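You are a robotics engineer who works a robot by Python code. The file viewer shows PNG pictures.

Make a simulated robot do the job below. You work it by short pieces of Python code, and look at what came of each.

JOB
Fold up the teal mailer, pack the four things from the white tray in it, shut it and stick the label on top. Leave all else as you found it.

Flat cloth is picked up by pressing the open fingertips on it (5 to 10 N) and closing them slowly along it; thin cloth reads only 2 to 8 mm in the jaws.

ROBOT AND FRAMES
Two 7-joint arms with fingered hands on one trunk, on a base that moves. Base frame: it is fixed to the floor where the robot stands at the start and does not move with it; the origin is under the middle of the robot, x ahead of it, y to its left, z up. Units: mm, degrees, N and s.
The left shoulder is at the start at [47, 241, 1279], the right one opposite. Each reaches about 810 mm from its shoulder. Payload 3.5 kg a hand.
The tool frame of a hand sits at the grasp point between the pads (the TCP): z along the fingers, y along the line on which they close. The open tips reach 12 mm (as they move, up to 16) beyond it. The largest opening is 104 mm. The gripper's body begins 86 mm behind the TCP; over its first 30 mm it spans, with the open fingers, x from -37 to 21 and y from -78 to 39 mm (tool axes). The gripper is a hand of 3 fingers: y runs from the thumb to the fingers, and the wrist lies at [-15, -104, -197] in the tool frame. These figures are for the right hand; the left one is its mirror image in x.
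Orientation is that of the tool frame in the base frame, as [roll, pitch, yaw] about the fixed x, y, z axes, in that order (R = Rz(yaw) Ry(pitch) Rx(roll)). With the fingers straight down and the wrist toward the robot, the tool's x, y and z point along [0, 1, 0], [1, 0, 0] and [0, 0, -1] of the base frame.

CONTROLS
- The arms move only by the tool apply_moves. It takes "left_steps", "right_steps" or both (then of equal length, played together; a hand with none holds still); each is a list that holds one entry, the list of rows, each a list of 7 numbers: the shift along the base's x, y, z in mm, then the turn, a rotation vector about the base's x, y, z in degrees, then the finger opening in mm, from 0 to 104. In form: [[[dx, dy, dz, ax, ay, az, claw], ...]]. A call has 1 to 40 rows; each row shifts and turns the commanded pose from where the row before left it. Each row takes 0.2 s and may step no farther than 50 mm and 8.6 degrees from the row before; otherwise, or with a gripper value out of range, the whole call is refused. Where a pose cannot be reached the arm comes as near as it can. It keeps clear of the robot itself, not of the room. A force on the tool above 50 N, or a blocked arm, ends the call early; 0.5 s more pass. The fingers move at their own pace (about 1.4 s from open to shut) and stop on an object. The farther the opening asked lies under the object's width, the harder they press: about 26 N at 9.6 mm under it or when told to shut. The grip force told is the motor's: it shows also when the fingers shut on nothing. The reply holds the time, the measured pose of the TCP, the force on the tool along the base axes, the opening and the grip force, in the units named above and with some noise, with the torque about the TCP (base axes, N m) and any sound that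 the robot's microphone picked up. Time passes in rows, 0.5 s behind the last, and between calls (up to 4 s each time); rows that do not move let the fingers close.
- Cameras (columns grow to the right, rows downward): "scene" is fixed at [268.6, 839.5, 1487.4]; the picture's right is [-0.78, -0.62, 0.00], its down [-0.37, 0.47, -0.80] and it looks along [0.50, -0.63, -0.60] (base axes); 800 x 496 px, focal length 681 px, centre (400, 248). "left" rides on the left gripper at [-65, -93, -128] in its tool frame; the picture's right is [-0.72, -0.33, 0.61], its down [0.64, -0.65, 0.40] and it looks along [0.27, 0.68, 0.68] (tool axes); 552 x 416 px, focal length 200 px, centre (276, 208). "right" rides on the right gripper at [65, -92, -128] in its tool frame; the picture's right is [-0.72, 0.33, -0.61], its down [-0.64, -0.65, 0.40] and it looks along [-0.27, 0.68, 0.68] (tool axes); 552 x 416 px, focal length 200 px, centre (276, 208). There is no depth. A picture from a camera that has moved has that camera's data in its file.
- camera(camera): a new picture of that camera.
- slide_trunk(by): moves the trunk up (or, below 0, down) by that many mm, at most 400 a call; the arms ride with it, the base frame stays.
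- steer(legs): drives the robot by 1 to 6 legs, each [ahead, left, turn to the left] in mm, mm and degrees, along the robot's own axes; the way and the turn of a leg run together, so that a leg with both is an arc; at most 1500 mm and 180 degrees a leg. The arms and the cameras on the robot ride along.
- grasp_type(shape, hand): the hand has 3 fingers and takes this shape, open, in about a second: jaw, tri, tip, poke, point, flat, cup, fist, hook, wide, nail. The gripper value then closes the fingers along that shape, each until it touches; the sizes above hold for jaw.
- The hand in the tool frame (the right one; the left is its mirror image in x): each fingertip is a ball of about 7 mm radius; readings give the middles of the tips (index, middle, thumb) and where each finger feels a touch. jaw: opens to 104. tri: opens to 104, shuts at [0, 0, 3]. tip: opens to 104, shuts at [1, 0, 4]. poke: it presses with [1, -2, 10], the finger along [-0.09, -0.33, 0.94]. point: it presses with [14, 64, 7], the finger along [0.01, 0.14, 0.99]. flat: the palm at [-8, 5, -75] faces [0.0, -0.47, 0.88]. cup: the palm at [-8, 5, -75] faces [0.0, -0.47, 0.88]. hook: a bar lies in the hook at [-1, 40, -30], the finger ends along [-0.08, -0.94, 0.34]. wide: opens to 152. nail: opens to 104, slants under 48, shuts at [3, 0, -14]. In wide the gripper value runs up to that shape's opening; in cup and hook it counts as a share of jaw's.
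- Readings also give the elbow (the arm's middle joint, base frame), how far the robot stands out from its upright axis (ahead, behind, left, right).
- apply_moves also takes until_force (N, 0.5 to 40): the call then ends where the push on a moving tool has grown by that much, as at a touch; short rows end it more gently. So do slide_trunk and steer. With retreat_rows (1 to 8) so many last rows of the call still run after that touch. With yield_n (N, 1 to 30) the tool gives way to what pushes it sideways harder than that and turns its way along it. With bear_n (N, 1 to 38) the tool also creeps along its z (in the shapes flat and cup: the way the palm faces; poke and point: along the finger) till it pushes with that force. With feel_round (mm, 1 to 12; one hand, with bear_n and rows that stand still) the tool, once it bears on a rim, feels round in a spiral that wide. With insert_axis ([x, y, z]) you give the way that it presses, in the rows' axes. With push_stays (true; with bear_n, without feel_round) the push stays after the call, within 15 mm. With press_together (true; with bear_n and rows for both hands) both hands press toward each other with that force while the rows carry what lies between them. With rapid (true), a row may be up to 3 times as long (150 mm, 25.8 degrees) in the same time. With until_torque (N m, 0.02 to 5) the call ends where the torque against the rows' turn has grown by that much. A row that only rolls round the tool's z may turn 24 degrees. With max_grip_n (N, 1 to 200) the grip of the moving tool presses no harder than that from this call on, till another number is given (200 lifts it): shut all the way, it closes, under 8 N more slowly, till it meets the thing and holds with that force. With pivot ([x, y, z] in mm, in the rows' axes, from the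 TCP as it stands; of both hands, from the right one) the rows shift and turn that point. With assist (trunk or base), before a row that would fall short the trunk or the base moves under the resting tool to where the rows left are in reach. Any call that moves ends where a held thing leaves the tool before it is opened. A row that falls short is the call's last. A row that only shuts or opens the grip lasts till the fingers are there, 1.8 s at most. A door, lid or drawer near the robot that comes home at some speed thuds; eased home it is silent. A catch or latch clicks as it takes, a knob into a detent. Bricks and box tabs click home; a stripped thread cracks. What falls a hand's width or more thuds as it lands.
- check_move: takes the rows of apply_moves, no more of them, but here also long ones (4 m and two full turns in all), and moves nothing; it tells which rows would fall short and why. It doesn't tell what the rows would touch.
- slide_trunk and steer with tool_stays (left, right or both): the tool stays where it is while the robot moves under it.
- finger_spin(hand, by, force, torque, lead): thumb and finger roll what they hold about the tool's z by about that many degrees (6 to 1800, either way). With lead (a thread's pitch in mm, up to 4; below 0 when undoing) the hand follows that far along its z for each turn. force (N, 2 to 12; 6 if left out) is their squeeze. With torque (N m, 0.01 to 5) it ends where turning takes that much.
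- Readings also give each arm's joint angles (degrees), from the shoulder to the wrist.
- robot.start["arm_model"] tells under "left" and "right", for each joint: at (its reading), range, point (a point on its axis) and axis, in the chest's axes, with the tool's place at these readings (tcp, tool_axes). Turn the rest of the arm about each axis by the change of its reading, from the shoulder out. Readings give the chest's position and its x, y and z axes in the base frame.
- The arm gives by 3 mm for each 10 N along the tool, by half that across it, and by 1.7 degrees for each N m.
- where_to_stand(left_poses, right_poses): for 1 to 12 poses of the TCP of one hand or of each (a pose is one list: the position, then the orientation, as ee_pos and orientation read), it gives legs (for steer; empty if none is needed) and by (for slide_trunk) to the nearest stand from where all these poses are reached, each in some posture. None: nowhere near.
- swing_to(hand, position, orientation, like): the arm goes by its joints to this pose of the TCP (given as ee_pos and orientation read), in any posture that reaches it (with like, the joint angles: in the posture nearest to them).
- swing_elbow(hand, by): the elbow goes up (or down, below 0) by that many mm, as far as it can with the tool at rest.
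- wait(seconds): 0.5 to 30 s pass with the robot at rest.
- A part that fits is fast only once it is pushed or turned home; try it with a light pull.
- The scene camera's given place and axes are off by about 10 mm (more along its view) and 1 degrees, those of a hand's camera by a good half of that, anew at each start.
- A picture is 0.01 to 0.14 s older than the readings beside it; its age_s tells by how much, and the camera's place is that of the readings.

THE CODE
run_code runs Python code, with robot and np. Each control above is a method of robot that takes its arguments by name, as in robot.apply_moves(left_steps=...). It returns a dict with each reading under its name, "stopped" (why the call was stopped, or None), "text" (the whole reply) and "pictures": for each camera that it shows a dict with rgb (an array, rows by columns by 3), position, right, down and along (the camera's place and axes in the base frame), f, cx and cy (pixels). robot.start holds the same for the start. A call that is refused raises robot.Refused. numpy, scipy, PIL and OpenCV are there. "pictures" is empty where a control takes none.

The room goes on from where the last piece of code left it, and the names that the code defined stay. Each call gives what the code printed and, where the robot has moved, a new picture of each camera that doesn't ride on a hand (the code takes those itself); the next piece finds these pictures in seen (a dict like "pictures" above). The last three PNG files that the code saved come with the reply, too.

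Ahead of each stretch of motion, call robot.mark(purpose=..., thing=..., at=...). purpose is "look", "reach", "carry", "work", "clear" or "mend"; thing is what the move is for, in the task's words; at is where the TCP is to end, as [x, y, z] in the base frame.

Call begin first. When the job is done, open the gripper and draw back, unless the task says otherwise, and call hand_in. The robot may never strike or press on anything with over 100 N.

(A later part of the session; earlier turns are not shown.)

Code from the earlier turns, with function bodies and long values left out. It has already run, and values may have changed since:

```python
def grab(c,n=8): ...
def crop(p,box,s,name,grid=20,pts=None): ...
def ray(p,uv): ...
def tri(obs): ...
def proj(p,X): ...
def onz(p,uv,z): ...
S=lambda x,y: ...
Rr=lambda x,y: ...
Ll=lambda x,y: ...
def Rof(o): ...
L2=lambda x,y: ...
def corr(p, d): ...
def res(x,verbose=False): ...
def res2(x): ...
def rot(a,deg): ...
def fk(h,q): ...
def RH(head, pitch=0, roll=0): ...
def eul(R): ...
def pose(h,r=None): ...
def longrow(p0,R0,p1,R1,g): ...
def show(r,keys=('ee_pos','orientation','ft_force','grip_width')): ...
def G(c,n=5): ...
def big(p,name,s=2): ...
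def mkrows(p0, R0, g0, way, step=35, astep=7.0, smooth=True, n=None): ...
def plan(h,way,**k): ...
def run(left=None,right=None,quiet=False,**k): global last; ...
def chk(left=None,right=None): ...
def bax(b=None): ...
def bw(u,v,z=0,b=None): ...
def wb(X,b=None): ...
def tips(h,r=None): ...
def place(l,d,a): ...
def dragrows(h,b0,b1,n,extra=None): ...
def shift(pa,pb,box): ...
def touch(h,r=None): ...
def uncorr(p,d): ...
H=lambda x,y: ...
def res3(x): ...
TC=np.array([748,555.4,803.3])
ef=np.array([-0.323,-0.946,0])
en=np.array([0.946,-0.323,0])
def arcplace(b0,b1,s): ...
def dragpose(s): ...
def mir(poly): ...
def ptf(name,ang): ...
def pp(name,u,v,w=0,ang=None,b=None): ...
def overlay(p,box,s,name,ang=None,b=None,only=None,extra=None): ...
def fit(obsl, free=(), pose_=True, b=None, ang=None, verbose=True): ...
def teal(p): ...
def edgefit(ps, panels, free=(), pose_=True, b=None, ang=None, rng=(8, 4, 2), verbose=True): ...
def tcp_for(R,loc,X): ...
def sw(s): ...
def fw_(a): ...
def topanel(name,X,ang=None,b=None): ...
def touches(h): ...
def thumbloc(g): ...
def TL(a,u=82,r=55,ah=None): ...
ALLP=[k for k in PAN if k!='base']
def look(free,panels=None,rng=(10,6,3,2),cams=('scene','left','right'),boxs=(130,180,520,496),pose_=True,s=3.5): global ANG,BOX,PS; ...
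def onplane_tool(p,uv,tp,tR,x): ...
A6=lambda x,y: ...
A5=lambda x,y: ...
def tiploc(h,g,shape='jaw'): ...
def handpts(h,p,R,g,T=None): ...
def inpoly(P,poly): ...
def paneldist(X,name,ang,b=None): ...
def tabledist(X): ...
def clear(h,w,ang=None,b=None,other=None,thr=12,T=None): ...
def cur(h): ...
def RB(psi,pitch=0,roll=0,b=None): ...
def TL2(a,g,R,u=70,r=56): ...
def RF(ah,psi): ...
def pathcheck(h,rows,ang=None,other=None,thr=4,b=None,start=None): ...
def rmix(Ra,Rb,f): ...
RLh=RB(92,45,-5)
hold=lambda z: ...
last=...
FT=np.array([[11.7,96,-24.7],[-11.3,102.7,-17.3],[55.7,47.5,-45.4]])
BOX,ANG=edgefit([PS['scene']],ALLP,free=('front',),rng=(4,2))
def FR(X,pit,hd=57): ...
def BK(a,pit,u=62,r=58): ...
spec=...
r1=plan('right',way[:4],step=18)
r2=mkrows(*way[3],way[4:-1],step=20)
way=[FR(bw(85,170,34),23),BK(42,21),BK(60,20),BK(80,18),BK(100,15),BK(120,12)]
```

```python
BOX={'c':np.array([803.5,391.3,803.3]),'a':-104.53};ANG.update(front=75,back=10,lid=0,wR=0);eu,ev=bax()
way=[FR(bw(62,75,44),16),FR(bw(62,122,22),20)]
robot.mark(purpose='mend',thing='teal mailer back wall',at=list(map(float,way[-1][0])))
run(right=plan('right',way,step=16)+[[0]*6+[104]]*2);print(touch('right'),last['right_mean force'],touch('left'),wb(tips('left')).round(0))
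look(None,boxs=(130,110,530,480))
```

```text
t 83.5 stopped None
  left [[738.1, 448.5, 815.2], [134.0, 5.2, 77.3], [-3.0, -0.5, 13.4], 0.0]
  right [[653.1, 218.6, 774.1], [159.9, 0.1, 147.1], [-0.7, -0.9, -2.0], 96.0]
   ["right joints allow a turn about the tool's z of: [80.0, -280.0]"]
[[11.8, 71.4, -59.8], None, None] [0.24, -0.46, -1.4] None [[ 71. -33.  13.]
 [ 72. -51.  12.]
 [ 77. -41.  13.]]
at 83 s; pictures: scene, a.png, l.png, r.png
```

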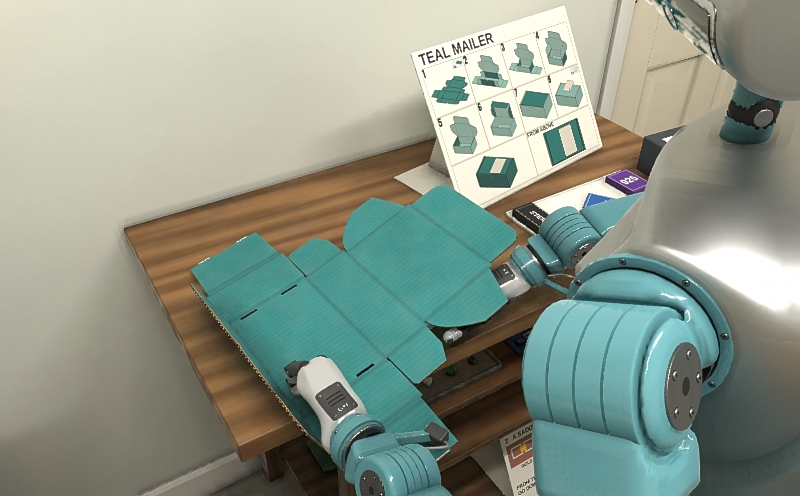

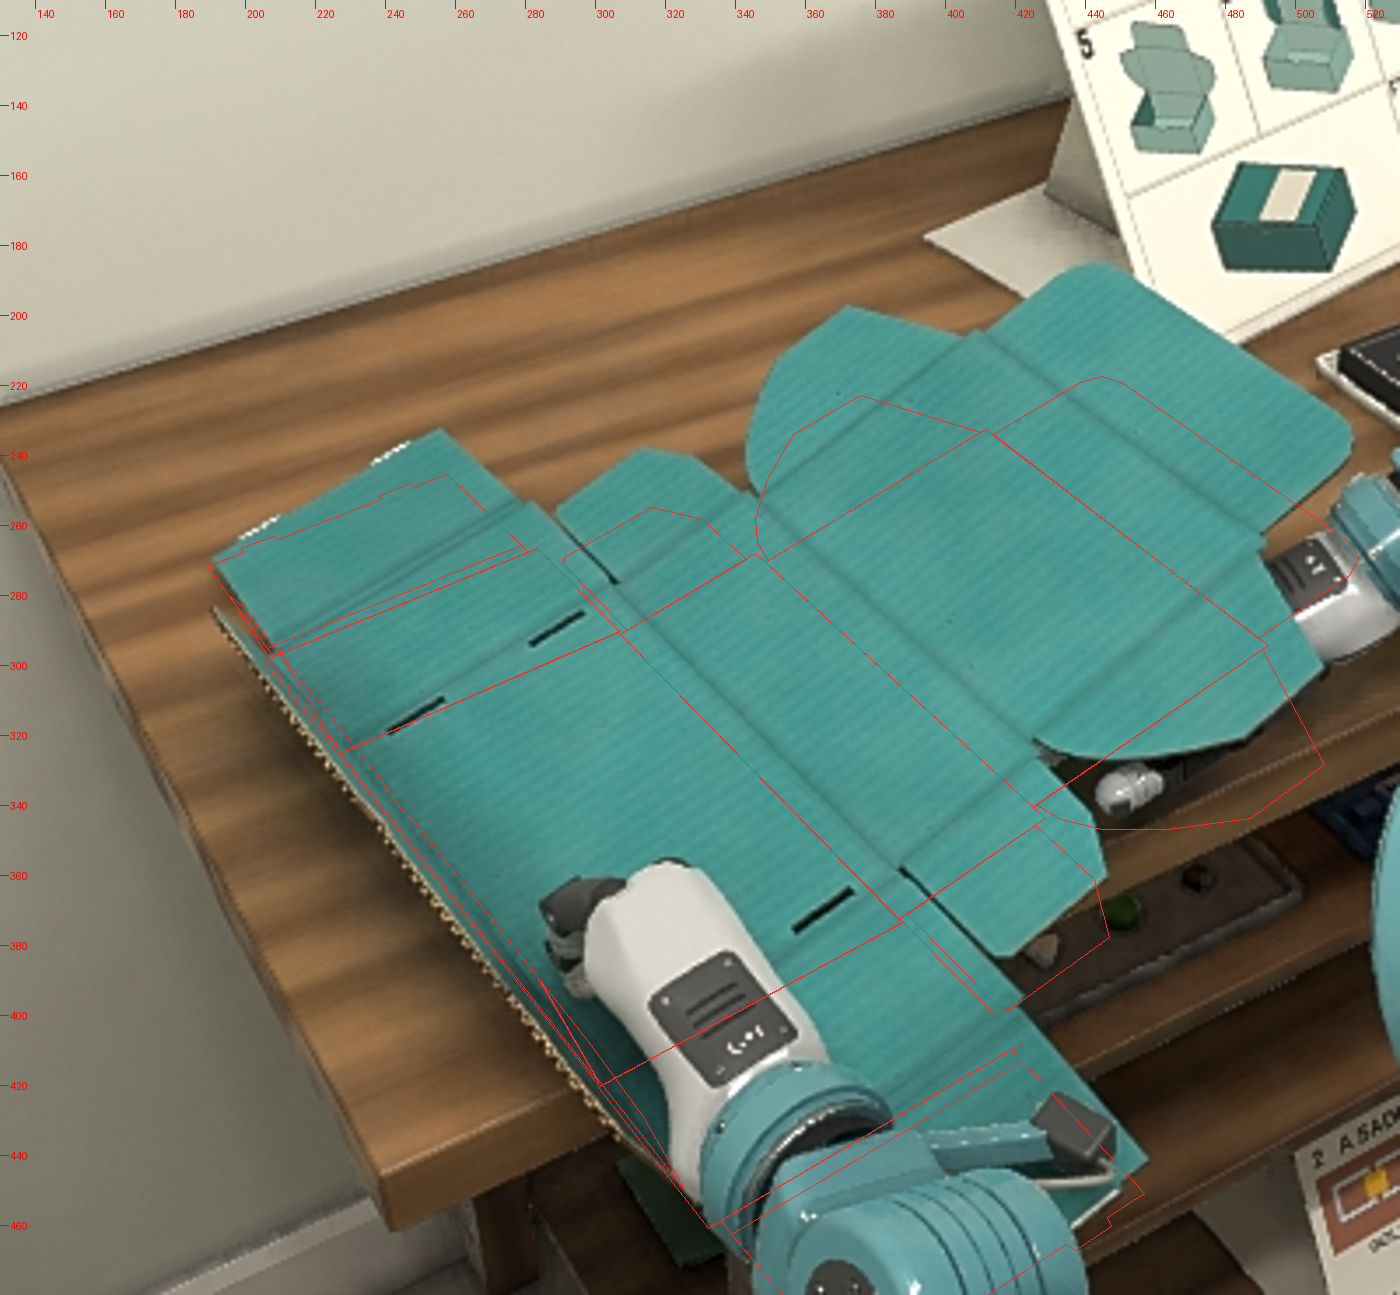

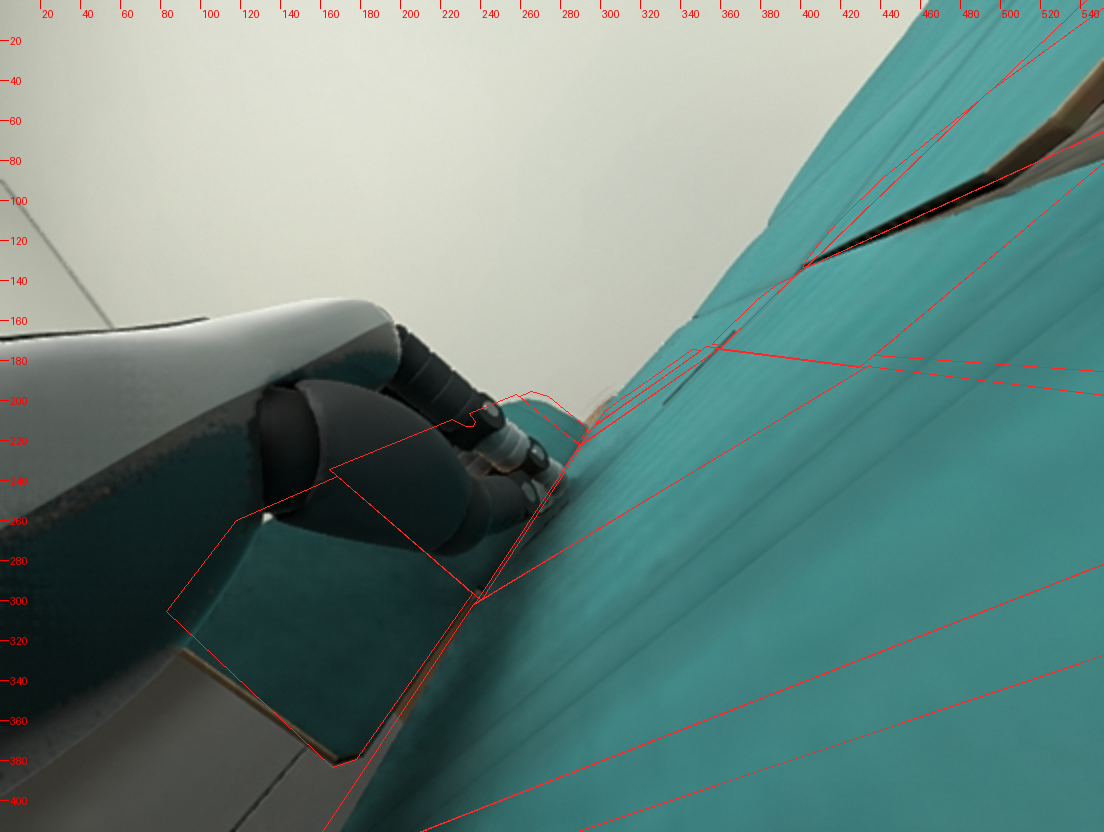

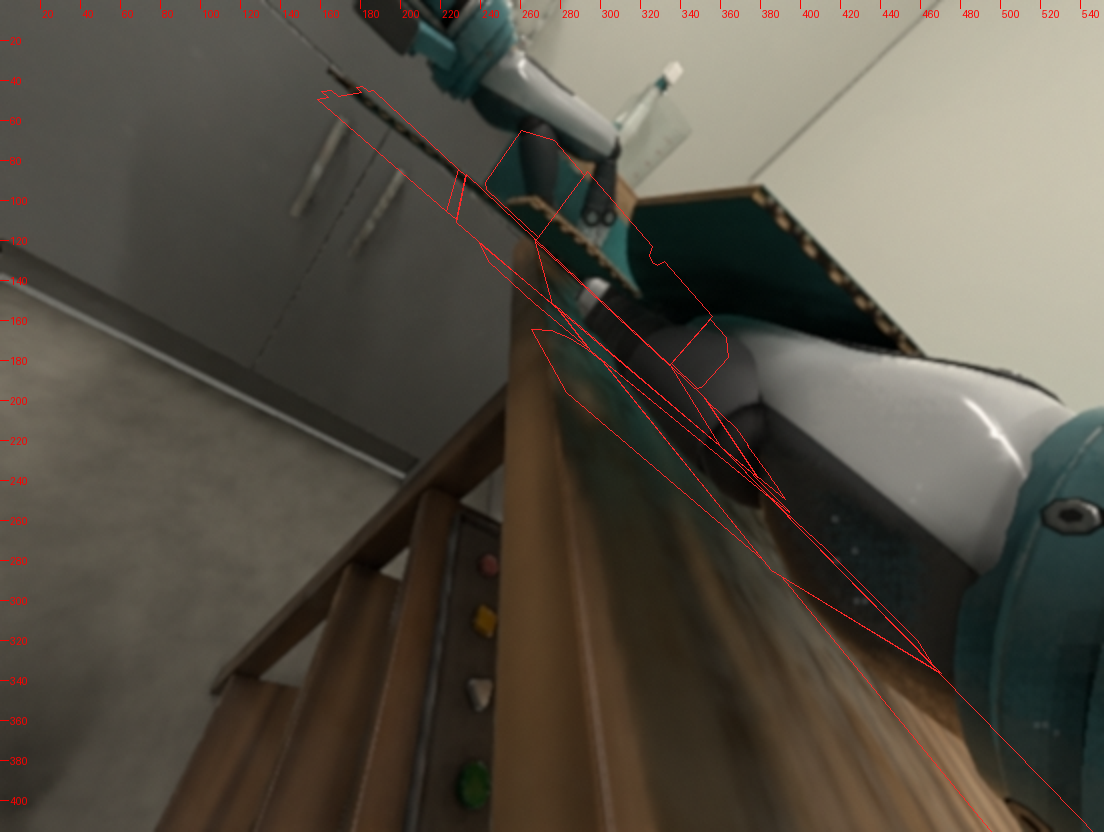

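```python
holdL=lambda v,z,u=74:tcp_for(RLh,tiploc('left',0)[2],bw(u,v,z))
robot.mark(purpose='mend',thing='teal mailer',at=list(map(float,holdL(28,7))))
rl=plan('left',[(holdL(-30,36),RLh,0),(holdL(10,50),RLh,0),(holdL(28,38),RLh,0),(holdL(28,16),RLh,0)],step=18)
run(left=rl,quiet=True);print(wb(tips('left')).round(0),last['left_ft_force'])
run(left=[[0]*7]*4,bear_n=16,push_stays=True,insert_axis=[0,0,-1])
print(touch('right'),touch('left'),wb(tips('left')).round(0))
ANG.update(back=32,lid=0)
look(('back','lid','wR','front'),cams=('scene','left'),boxs=(130,110,530,480),rng=(14,8,4,2))
```

```text
[[66. 34. 18.]
 [64. 17. 16.]
 [68. 25. 18.]] [-2.3, 0.6, 8.8]
t 86.7 stopped None
  left [[727.7, 381.7, 816.1], [135.3, 4.7, 77.8], [-2.2, 0.0, 12.6], 0.0]
  right [[653.8, 219.5, 773.5], [160.5, 0.1, 147.1], [-0.9, -0.2, -5.5], 0.1]
   ["left joints allow a turn about the tool's z of: [310.0, 0.0]"]
[[16.3, 96.2, -27.1], [-5.9, 105.7, -21.7], None] None [[67. 33. 12.]
 [64. 16. 12.]
 [70. 24. 13.]]
edgefit [804.5 382.6 803.3] -104.76 {'back': np.float64(35.1), 'lid': np.float64(-10.1), 'wR': np.float64(-3.1), 'front': np.float64(71.0)} n [290, 174] med 0.92
at 87 s; pictures: scene, a.png, l.png, r.png
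```

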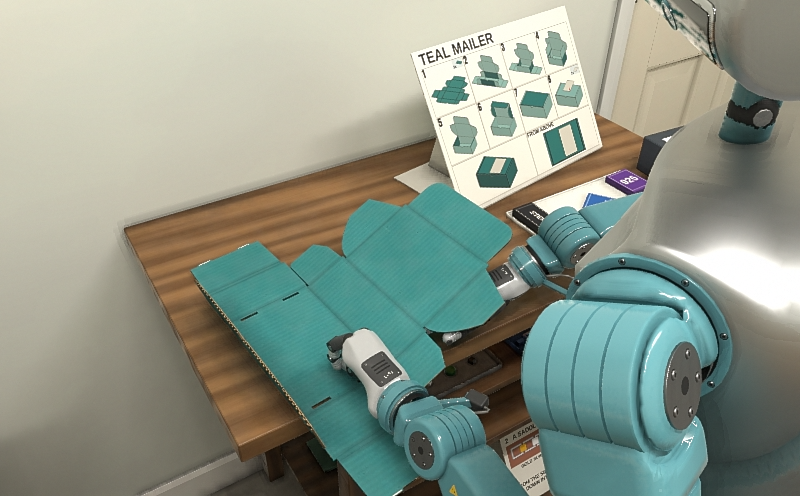

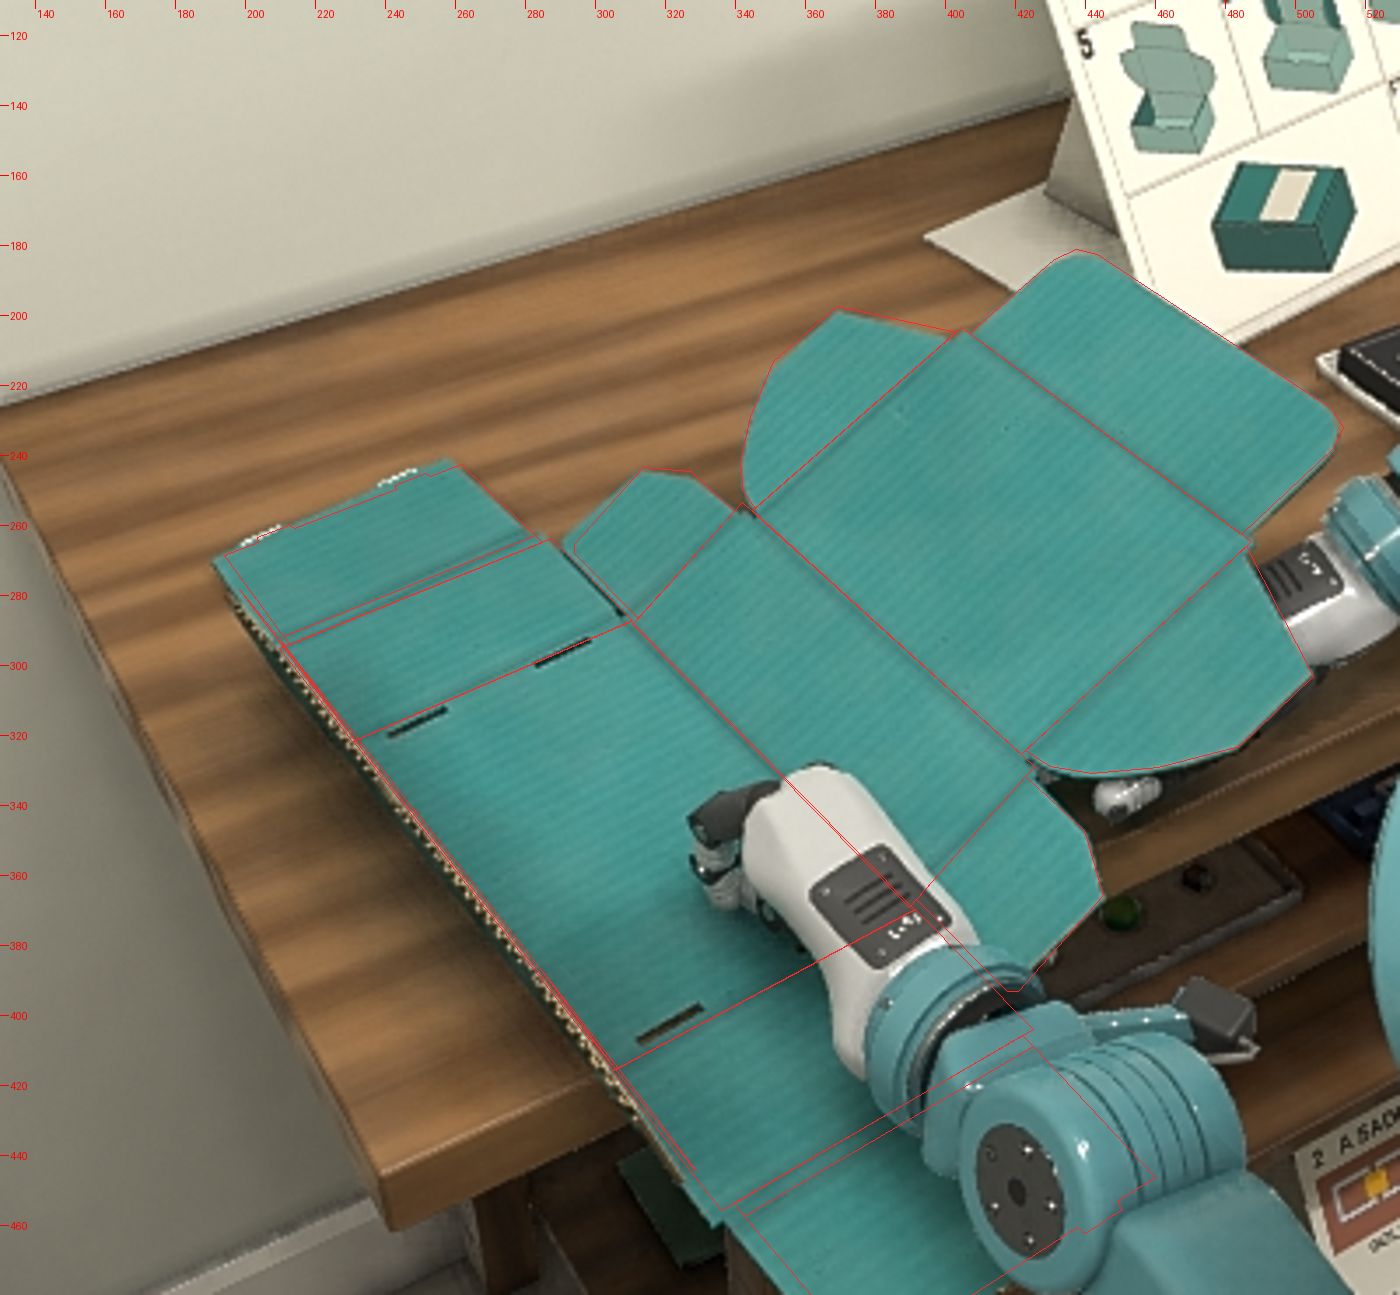

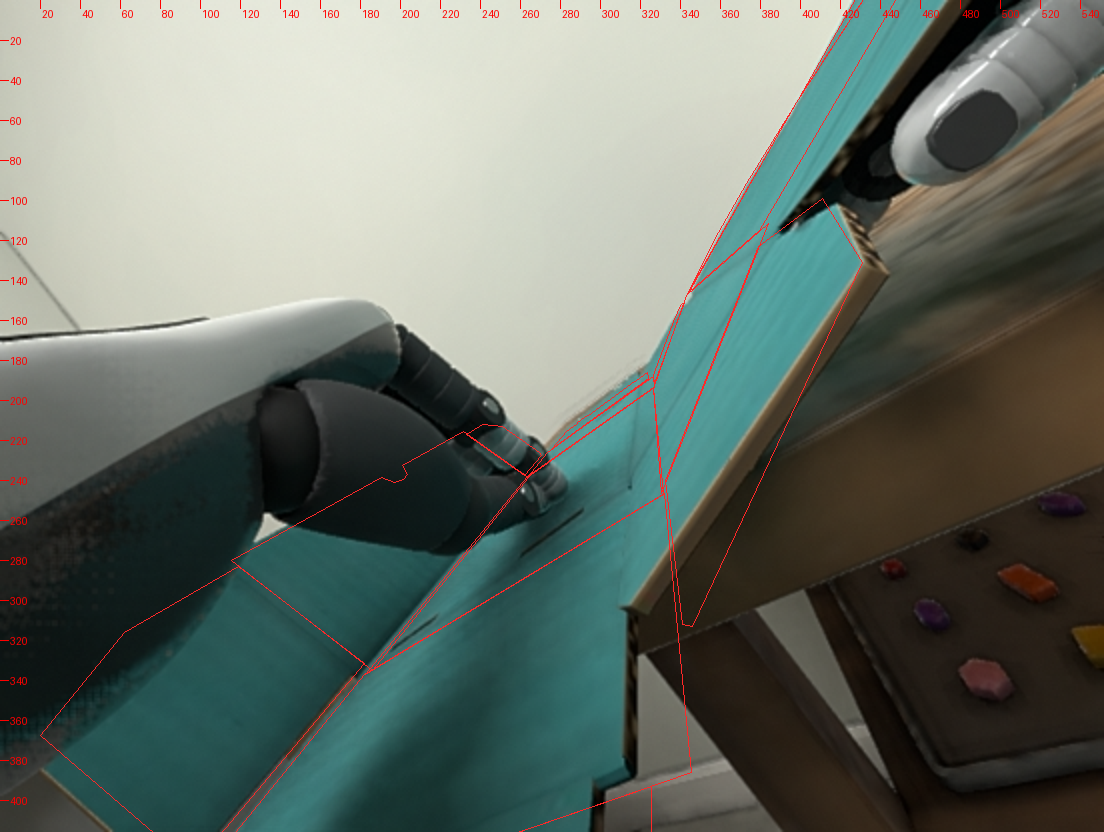

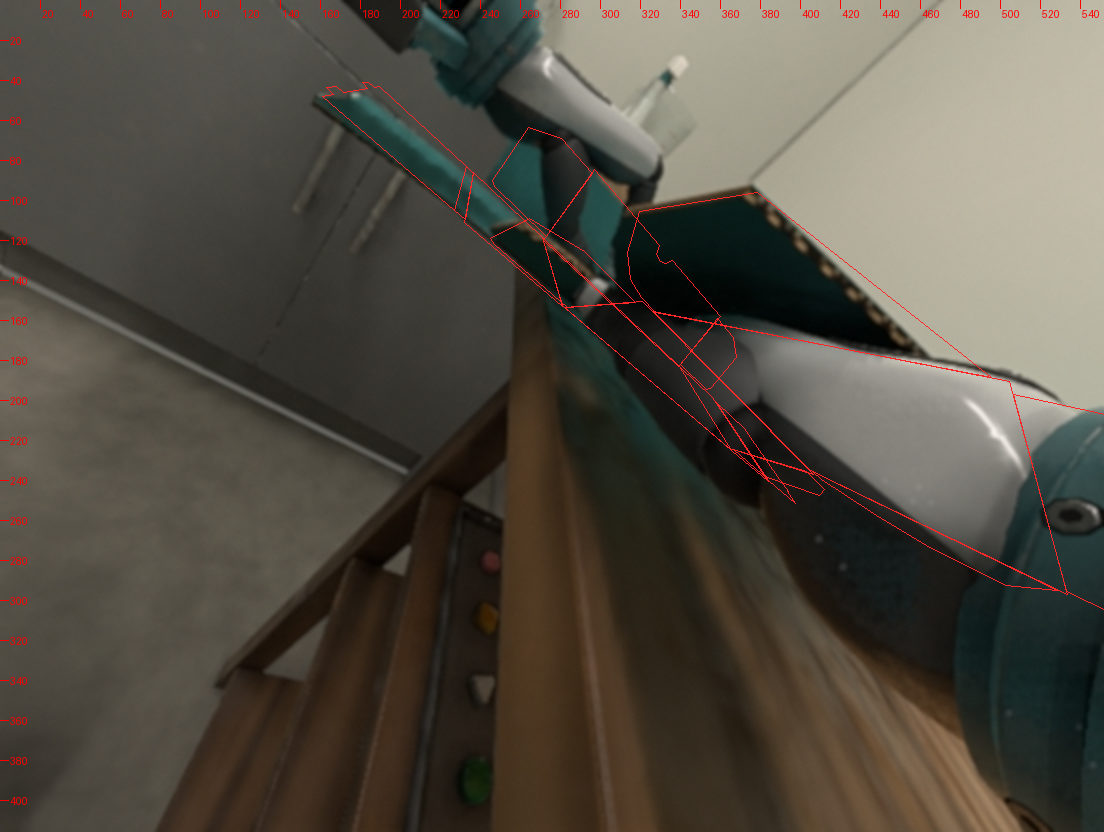

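```python
run(left=[[0]*7]*3,bear_n=22,push_stays=True,insert_axis=[0,0,-1],quiet=True)
BOX={'c':np.array([804,387,803.3]),'a':-104.7};eu,ev=bax()
way=[BK(45,20,r=60),BK(65,20,r=60),BK(88,17,r=60)]
robot.mark(purpose='work',thing='teal mailer back wall',at=list(map(float,BK(138,10)[0])))
run(right=plan('right',way,step=11)+[[0]*6+[104]]*3);print(touch('right'),last['right_mean force'],wb(tips('left')).round(0))
ANG.update(back=86,lid=-3,wR=0,front=75)
look(('back','lid','front'),cams=('scene','left','right'),boxs=(130,80,530,480),rng=(14,8,4,2),s=3)
```

```text
t 90.2 stopped None
  left [[728.2, 380.6, 810.5], [134.6, 4.4, 77.9], [-4.2, 0.4, 20.5], 0.0]
  right [[665.6, 255.8, 816.1], [162.3, -0.1, 146.9], [-0.2, -2.6, -1.8], 96.0]
   ["right joints allow a turn about the tool's z of: [80.0, -290.0]"]
[None, [-6.8, 113.5, -19.1], None] [-0.75, -2.68, -1.29] [[67. 30.  6.]
 [64. 13.  7.]
 [70. 22.  8.]]
edgefit [805.1 388.8 803.3] -104.49 {'back': np.float64(91.1), 'lid': np.float64(-0.6), 'front': np.float64(75.0)} n [353, 224, 207] med 0.66
at 90 s; pictures: scene, a.png, l.png, r.png
```

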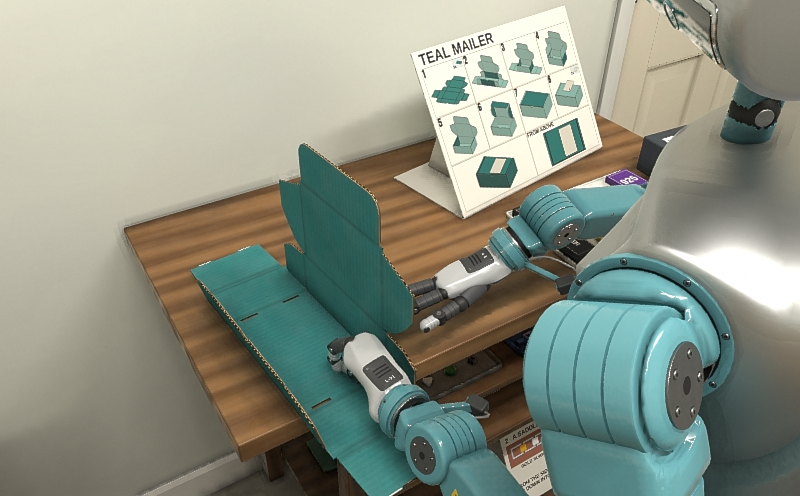

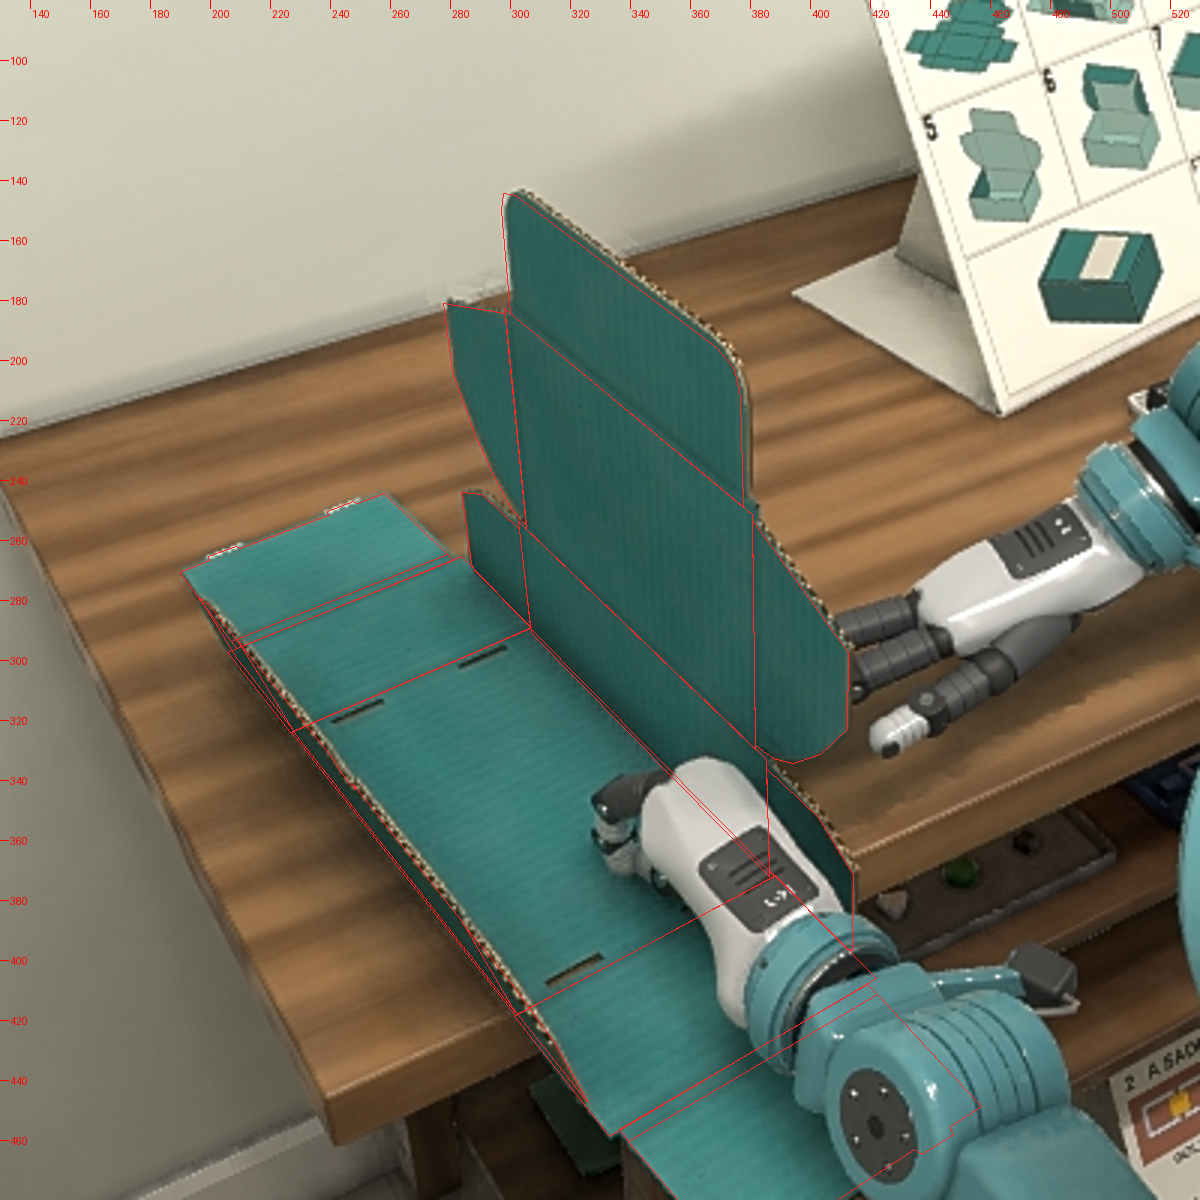

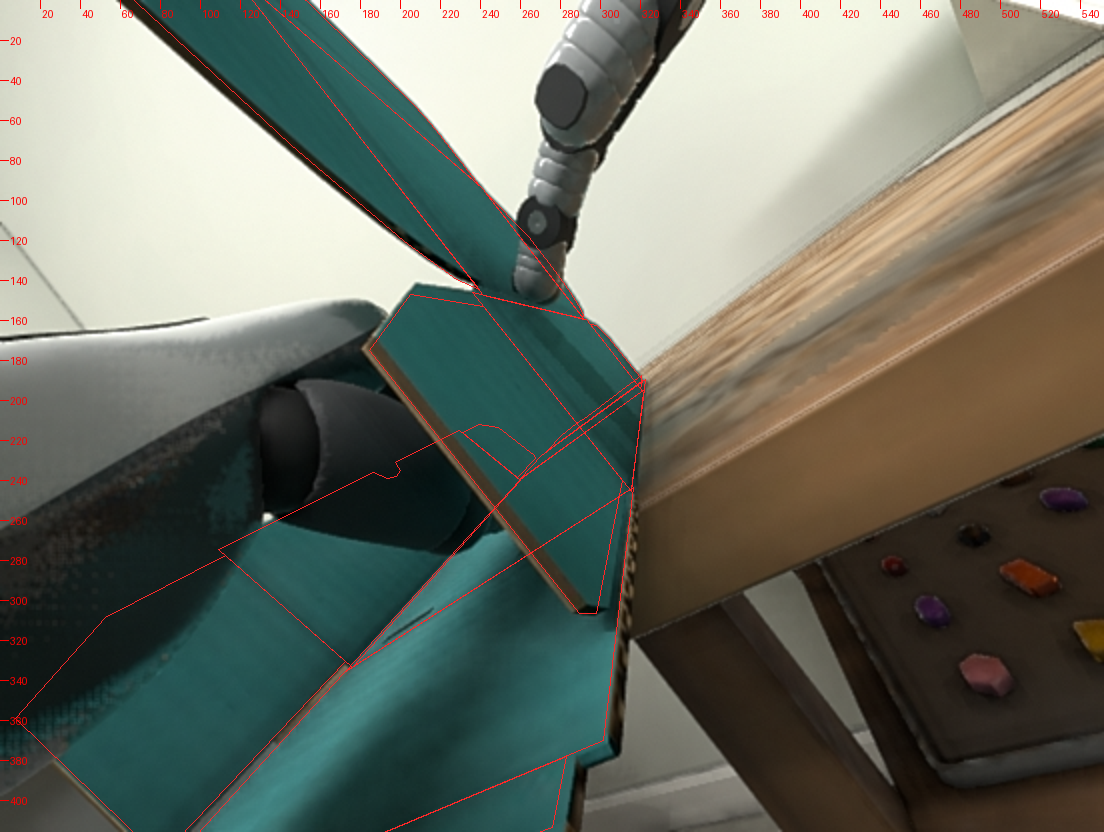

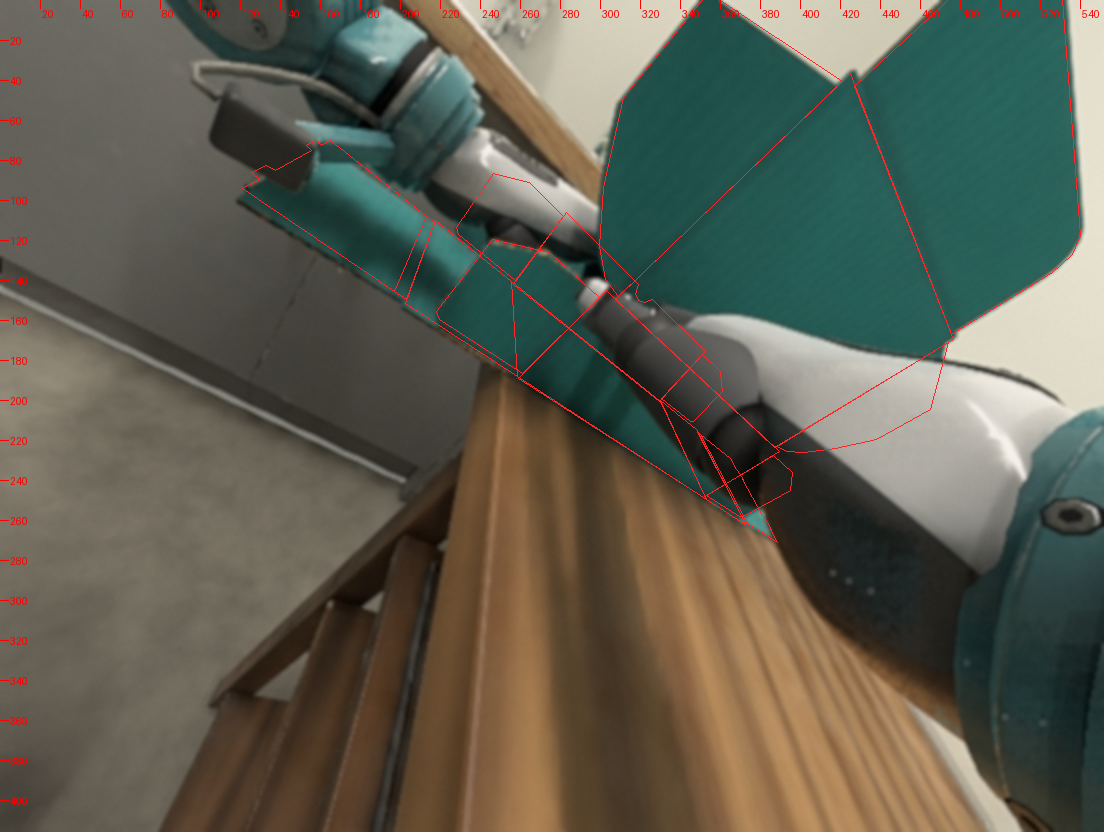

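```python
eu,ev=bax()
run(left=[list(map(float,np.r_[(-60*ev+4*eu)/5,0,0,0,0]))]*5,bear_n=22,push_stays=True,insert_axis=[0,0,-1])
look(('back','lid','front'),boxs=(130,80,530,480),rng=(14,8,4,2),s=3)
print(wb(tips('left')).round(0),touch('right'))
```

```text
t 91.7 stopped None
  left [[738.8, 436.2, 809.6], [134.3, 4.7, 77.5], [-2.4, -4.9, 20.4], 0.0]
  right [[664.8, 253.7, 816.2], [162.6, 0.1, 147.1], [-0.8, -1.0, -0.1], 96.0]
   ["left joints allow a turn about the tool's z of: [110.0, -20.0]"]
edgefit [819.6 433.6 803.3] -107.04 {'back': np.float64(51.4), 'lid': np.float64(42.4), 'front': np.float64(204.0)} n [207, 249, 169] med 0.96
[[73. 26.  5.]
 [68.  8.  6.]
 [76. 18.  8.]] [None, [-6.1, 114.6, -19.6], None]
at 92 s; pictures: scene, a.png, l.png, r.png
```

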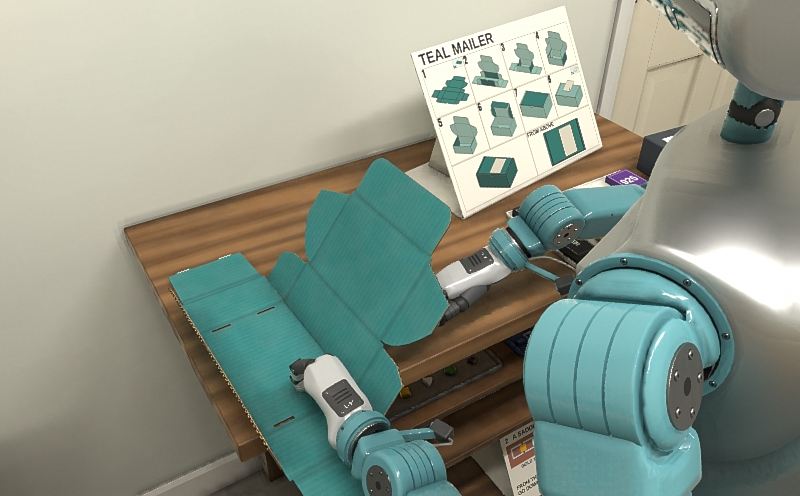

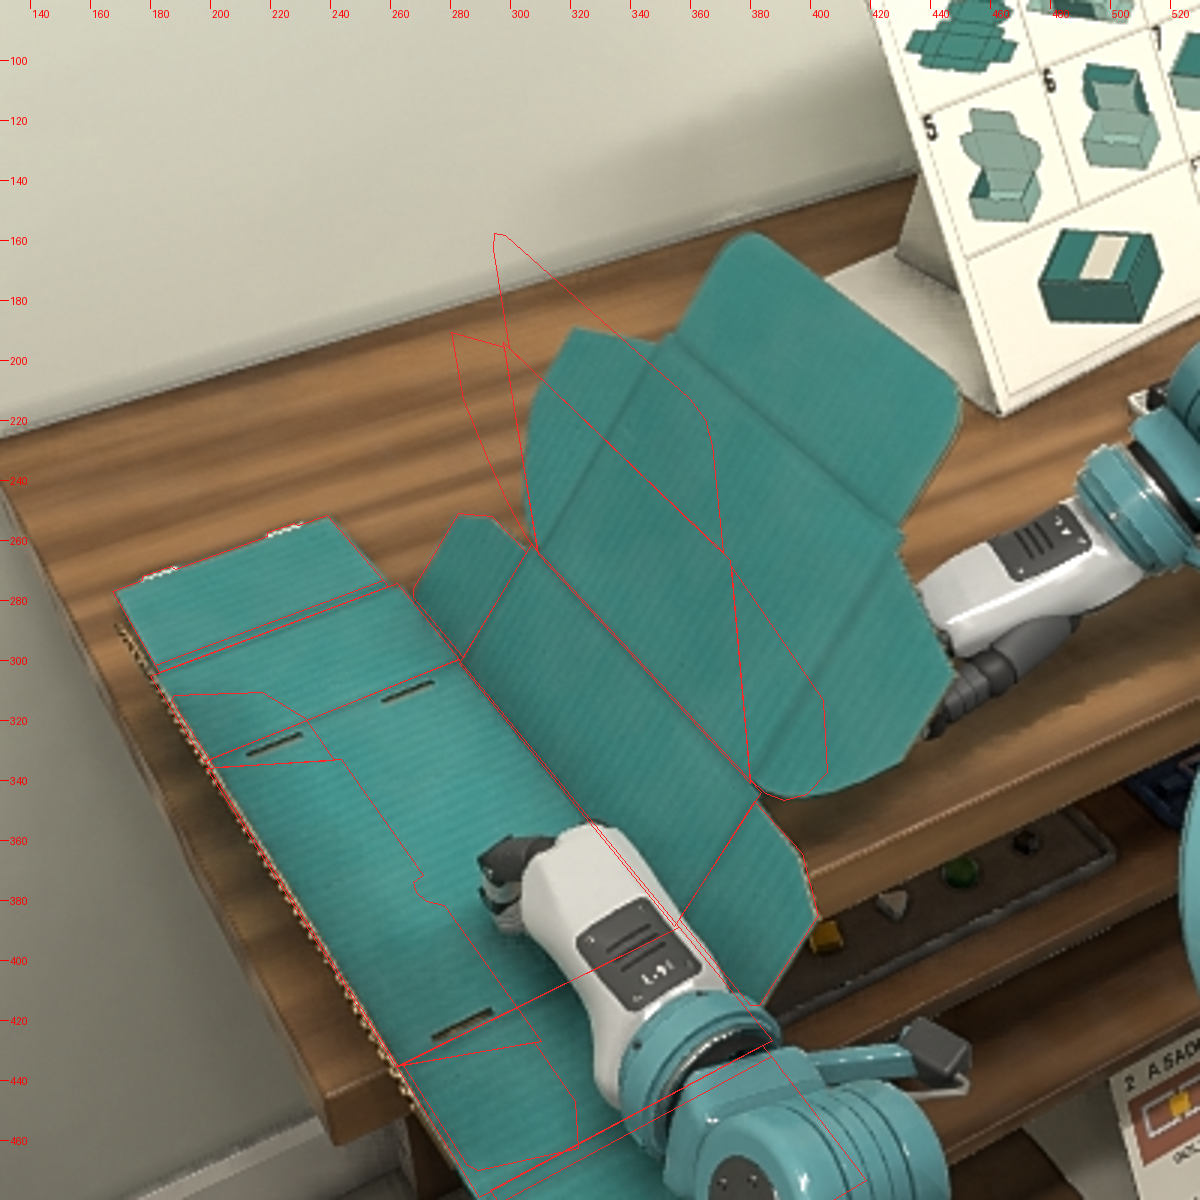

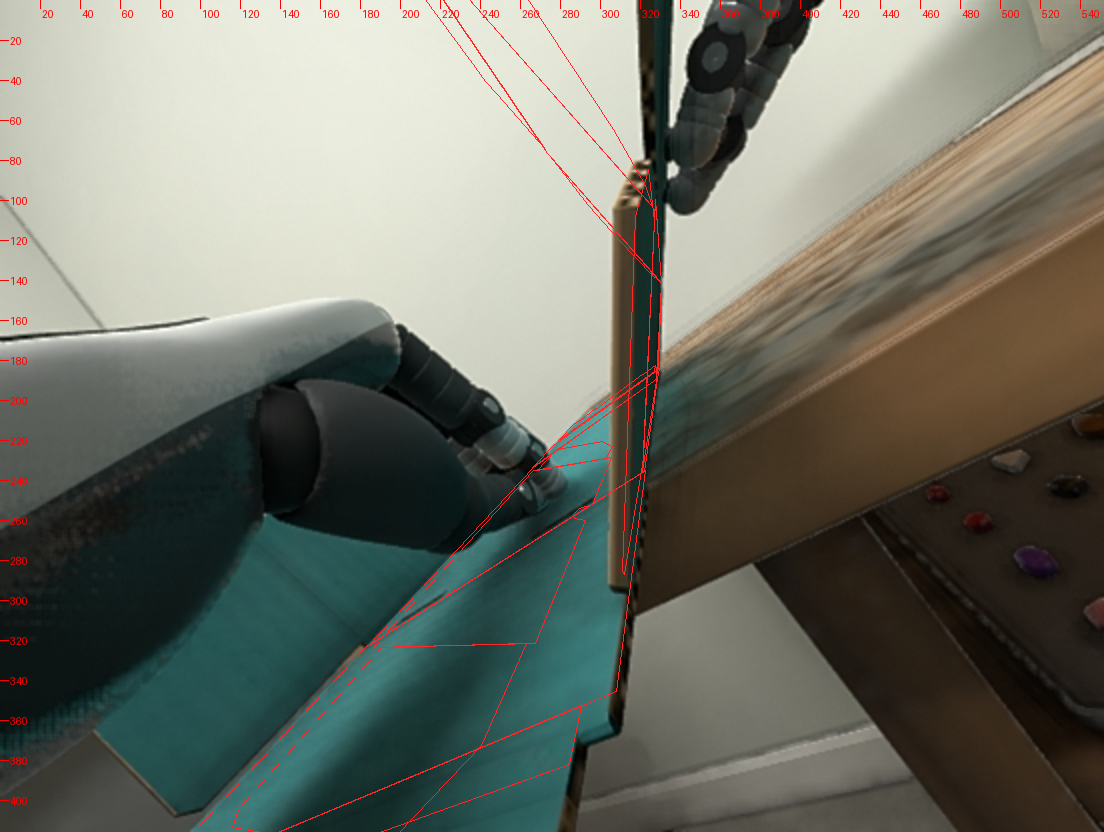

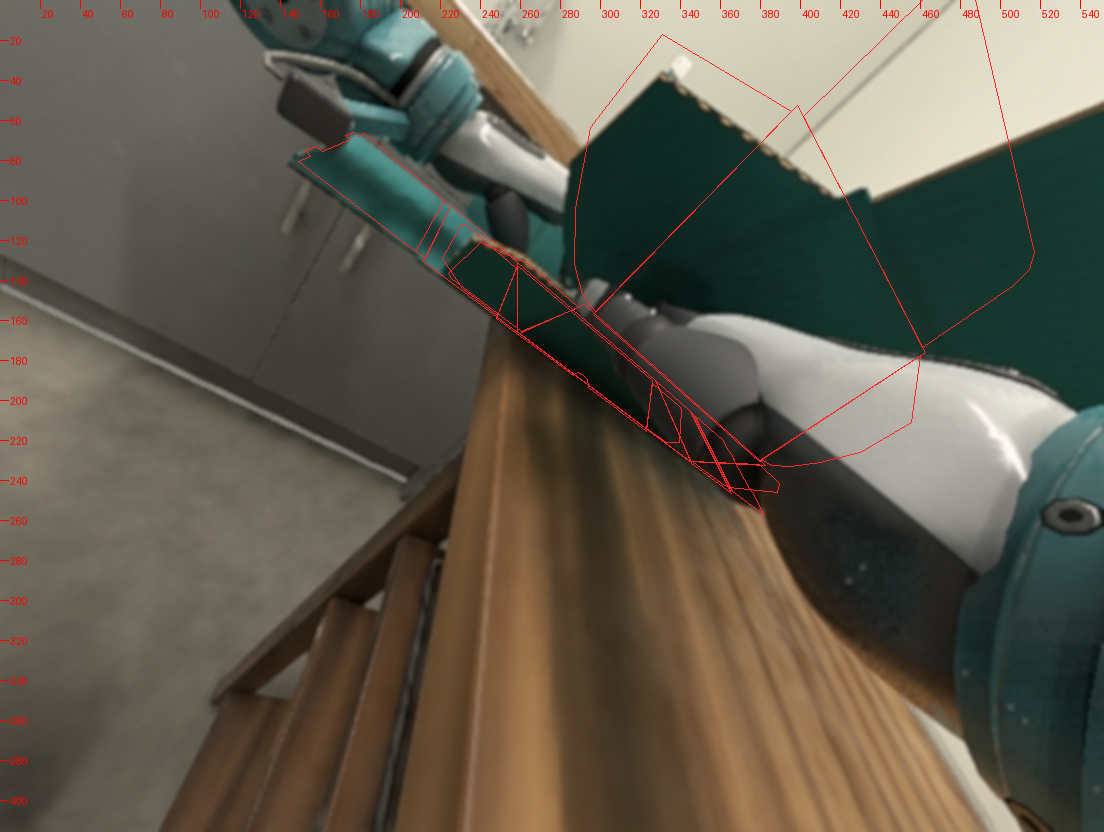

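```python
ANG.update(back=52,lid=-2,front=75)
BOX,ANG=edgefit([PS['scene'],PS['right']],ALLP,free=('back','lid'),rng=(8,4,2));eu,ev=bax()
print((BOX['c']-TC)@ef,(BOX['c']-TC)@en,(bw(74,-38)-TC)@ef,(bw(74,-38)-TC)@en)
RLh=RB(92,45,-5)
robot.mark(purpose='mend',thing='teal mailer',at=list(map(float,holdL(-38,7))))
pL,RLc=pose('left')
run(left=plan('left',[(pL+[0,0,22]-6*ev,RLc,0),(pL+[0,0,26]-30*ev,RLc,0)],step=14),quiet=True)
ps=G('scene',1);BOX,ANG=edgefit([ps,G('right',1)],ALLP,free=('back','lid'),rng=(8,4,2));eu,ev=bax();RLh=RB(92,45,-5)
run(left=plan('left',[(holdL(-38,20),RLh,0),(holdL(-38,10),RLh,0)],step=12),quiet=True)
run(left=[[0]*7]*4,bear_n=22,push_stays=True,insert_axis=[0,0,-1])
look(('back','lid'),cams=('scene','right'),boxs=(130,80,530,480),rng=(8,4,2),s=3)
print(wb(tips('left')).round(0),touch('left'),touch('right'),wb(tips('right')).round(0))
```

```text
edgefit [818.5 432.4 803.3] -107.42 {'back': np.float64(55.7), 'lid': np.float64(-3.6)} n [302, 118] med 0.75
93.62055799293526 106.46250377476625 57.500306016272326 31.56188430374733
edgefit [827.  440.1 803.3] -108.08 {'back': np.float64(51.3), 'lid': np.float64(8.4)} n [105, 56] med 1.52
t 98.9 stopped None
  left [[771.2, 502.4, 809.1], [133.9, 4.5, 73.5], [-5.7, 4.2, 19.6], 0.0]
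  right [[663.6, 256.3, 815.2], [162.4, 0.1, 147.0], [-0.8, 0.2, 0.8], 96.0]
   ["left joints allow a turn about the tool's z of: [270.0, -30.0]"]
edgefit [827.6 445.2 803.3] -109.07 {'back': np.float64(45.8), 'lid': np.float64(11.0)} n [126, 80] med 1.48
[[ 71. -29.   3.]
 [ 65. -47.   6.]
 [ 71. -39.   7.]] [None, [11.9, 3.2, 9.3], None] None [[ 84. 148.  64.]
 [ 60. 143.  63.]
 [124. 185.  74.]]
at 100 s; pictures: scene, a.png, l.png, r.png
```

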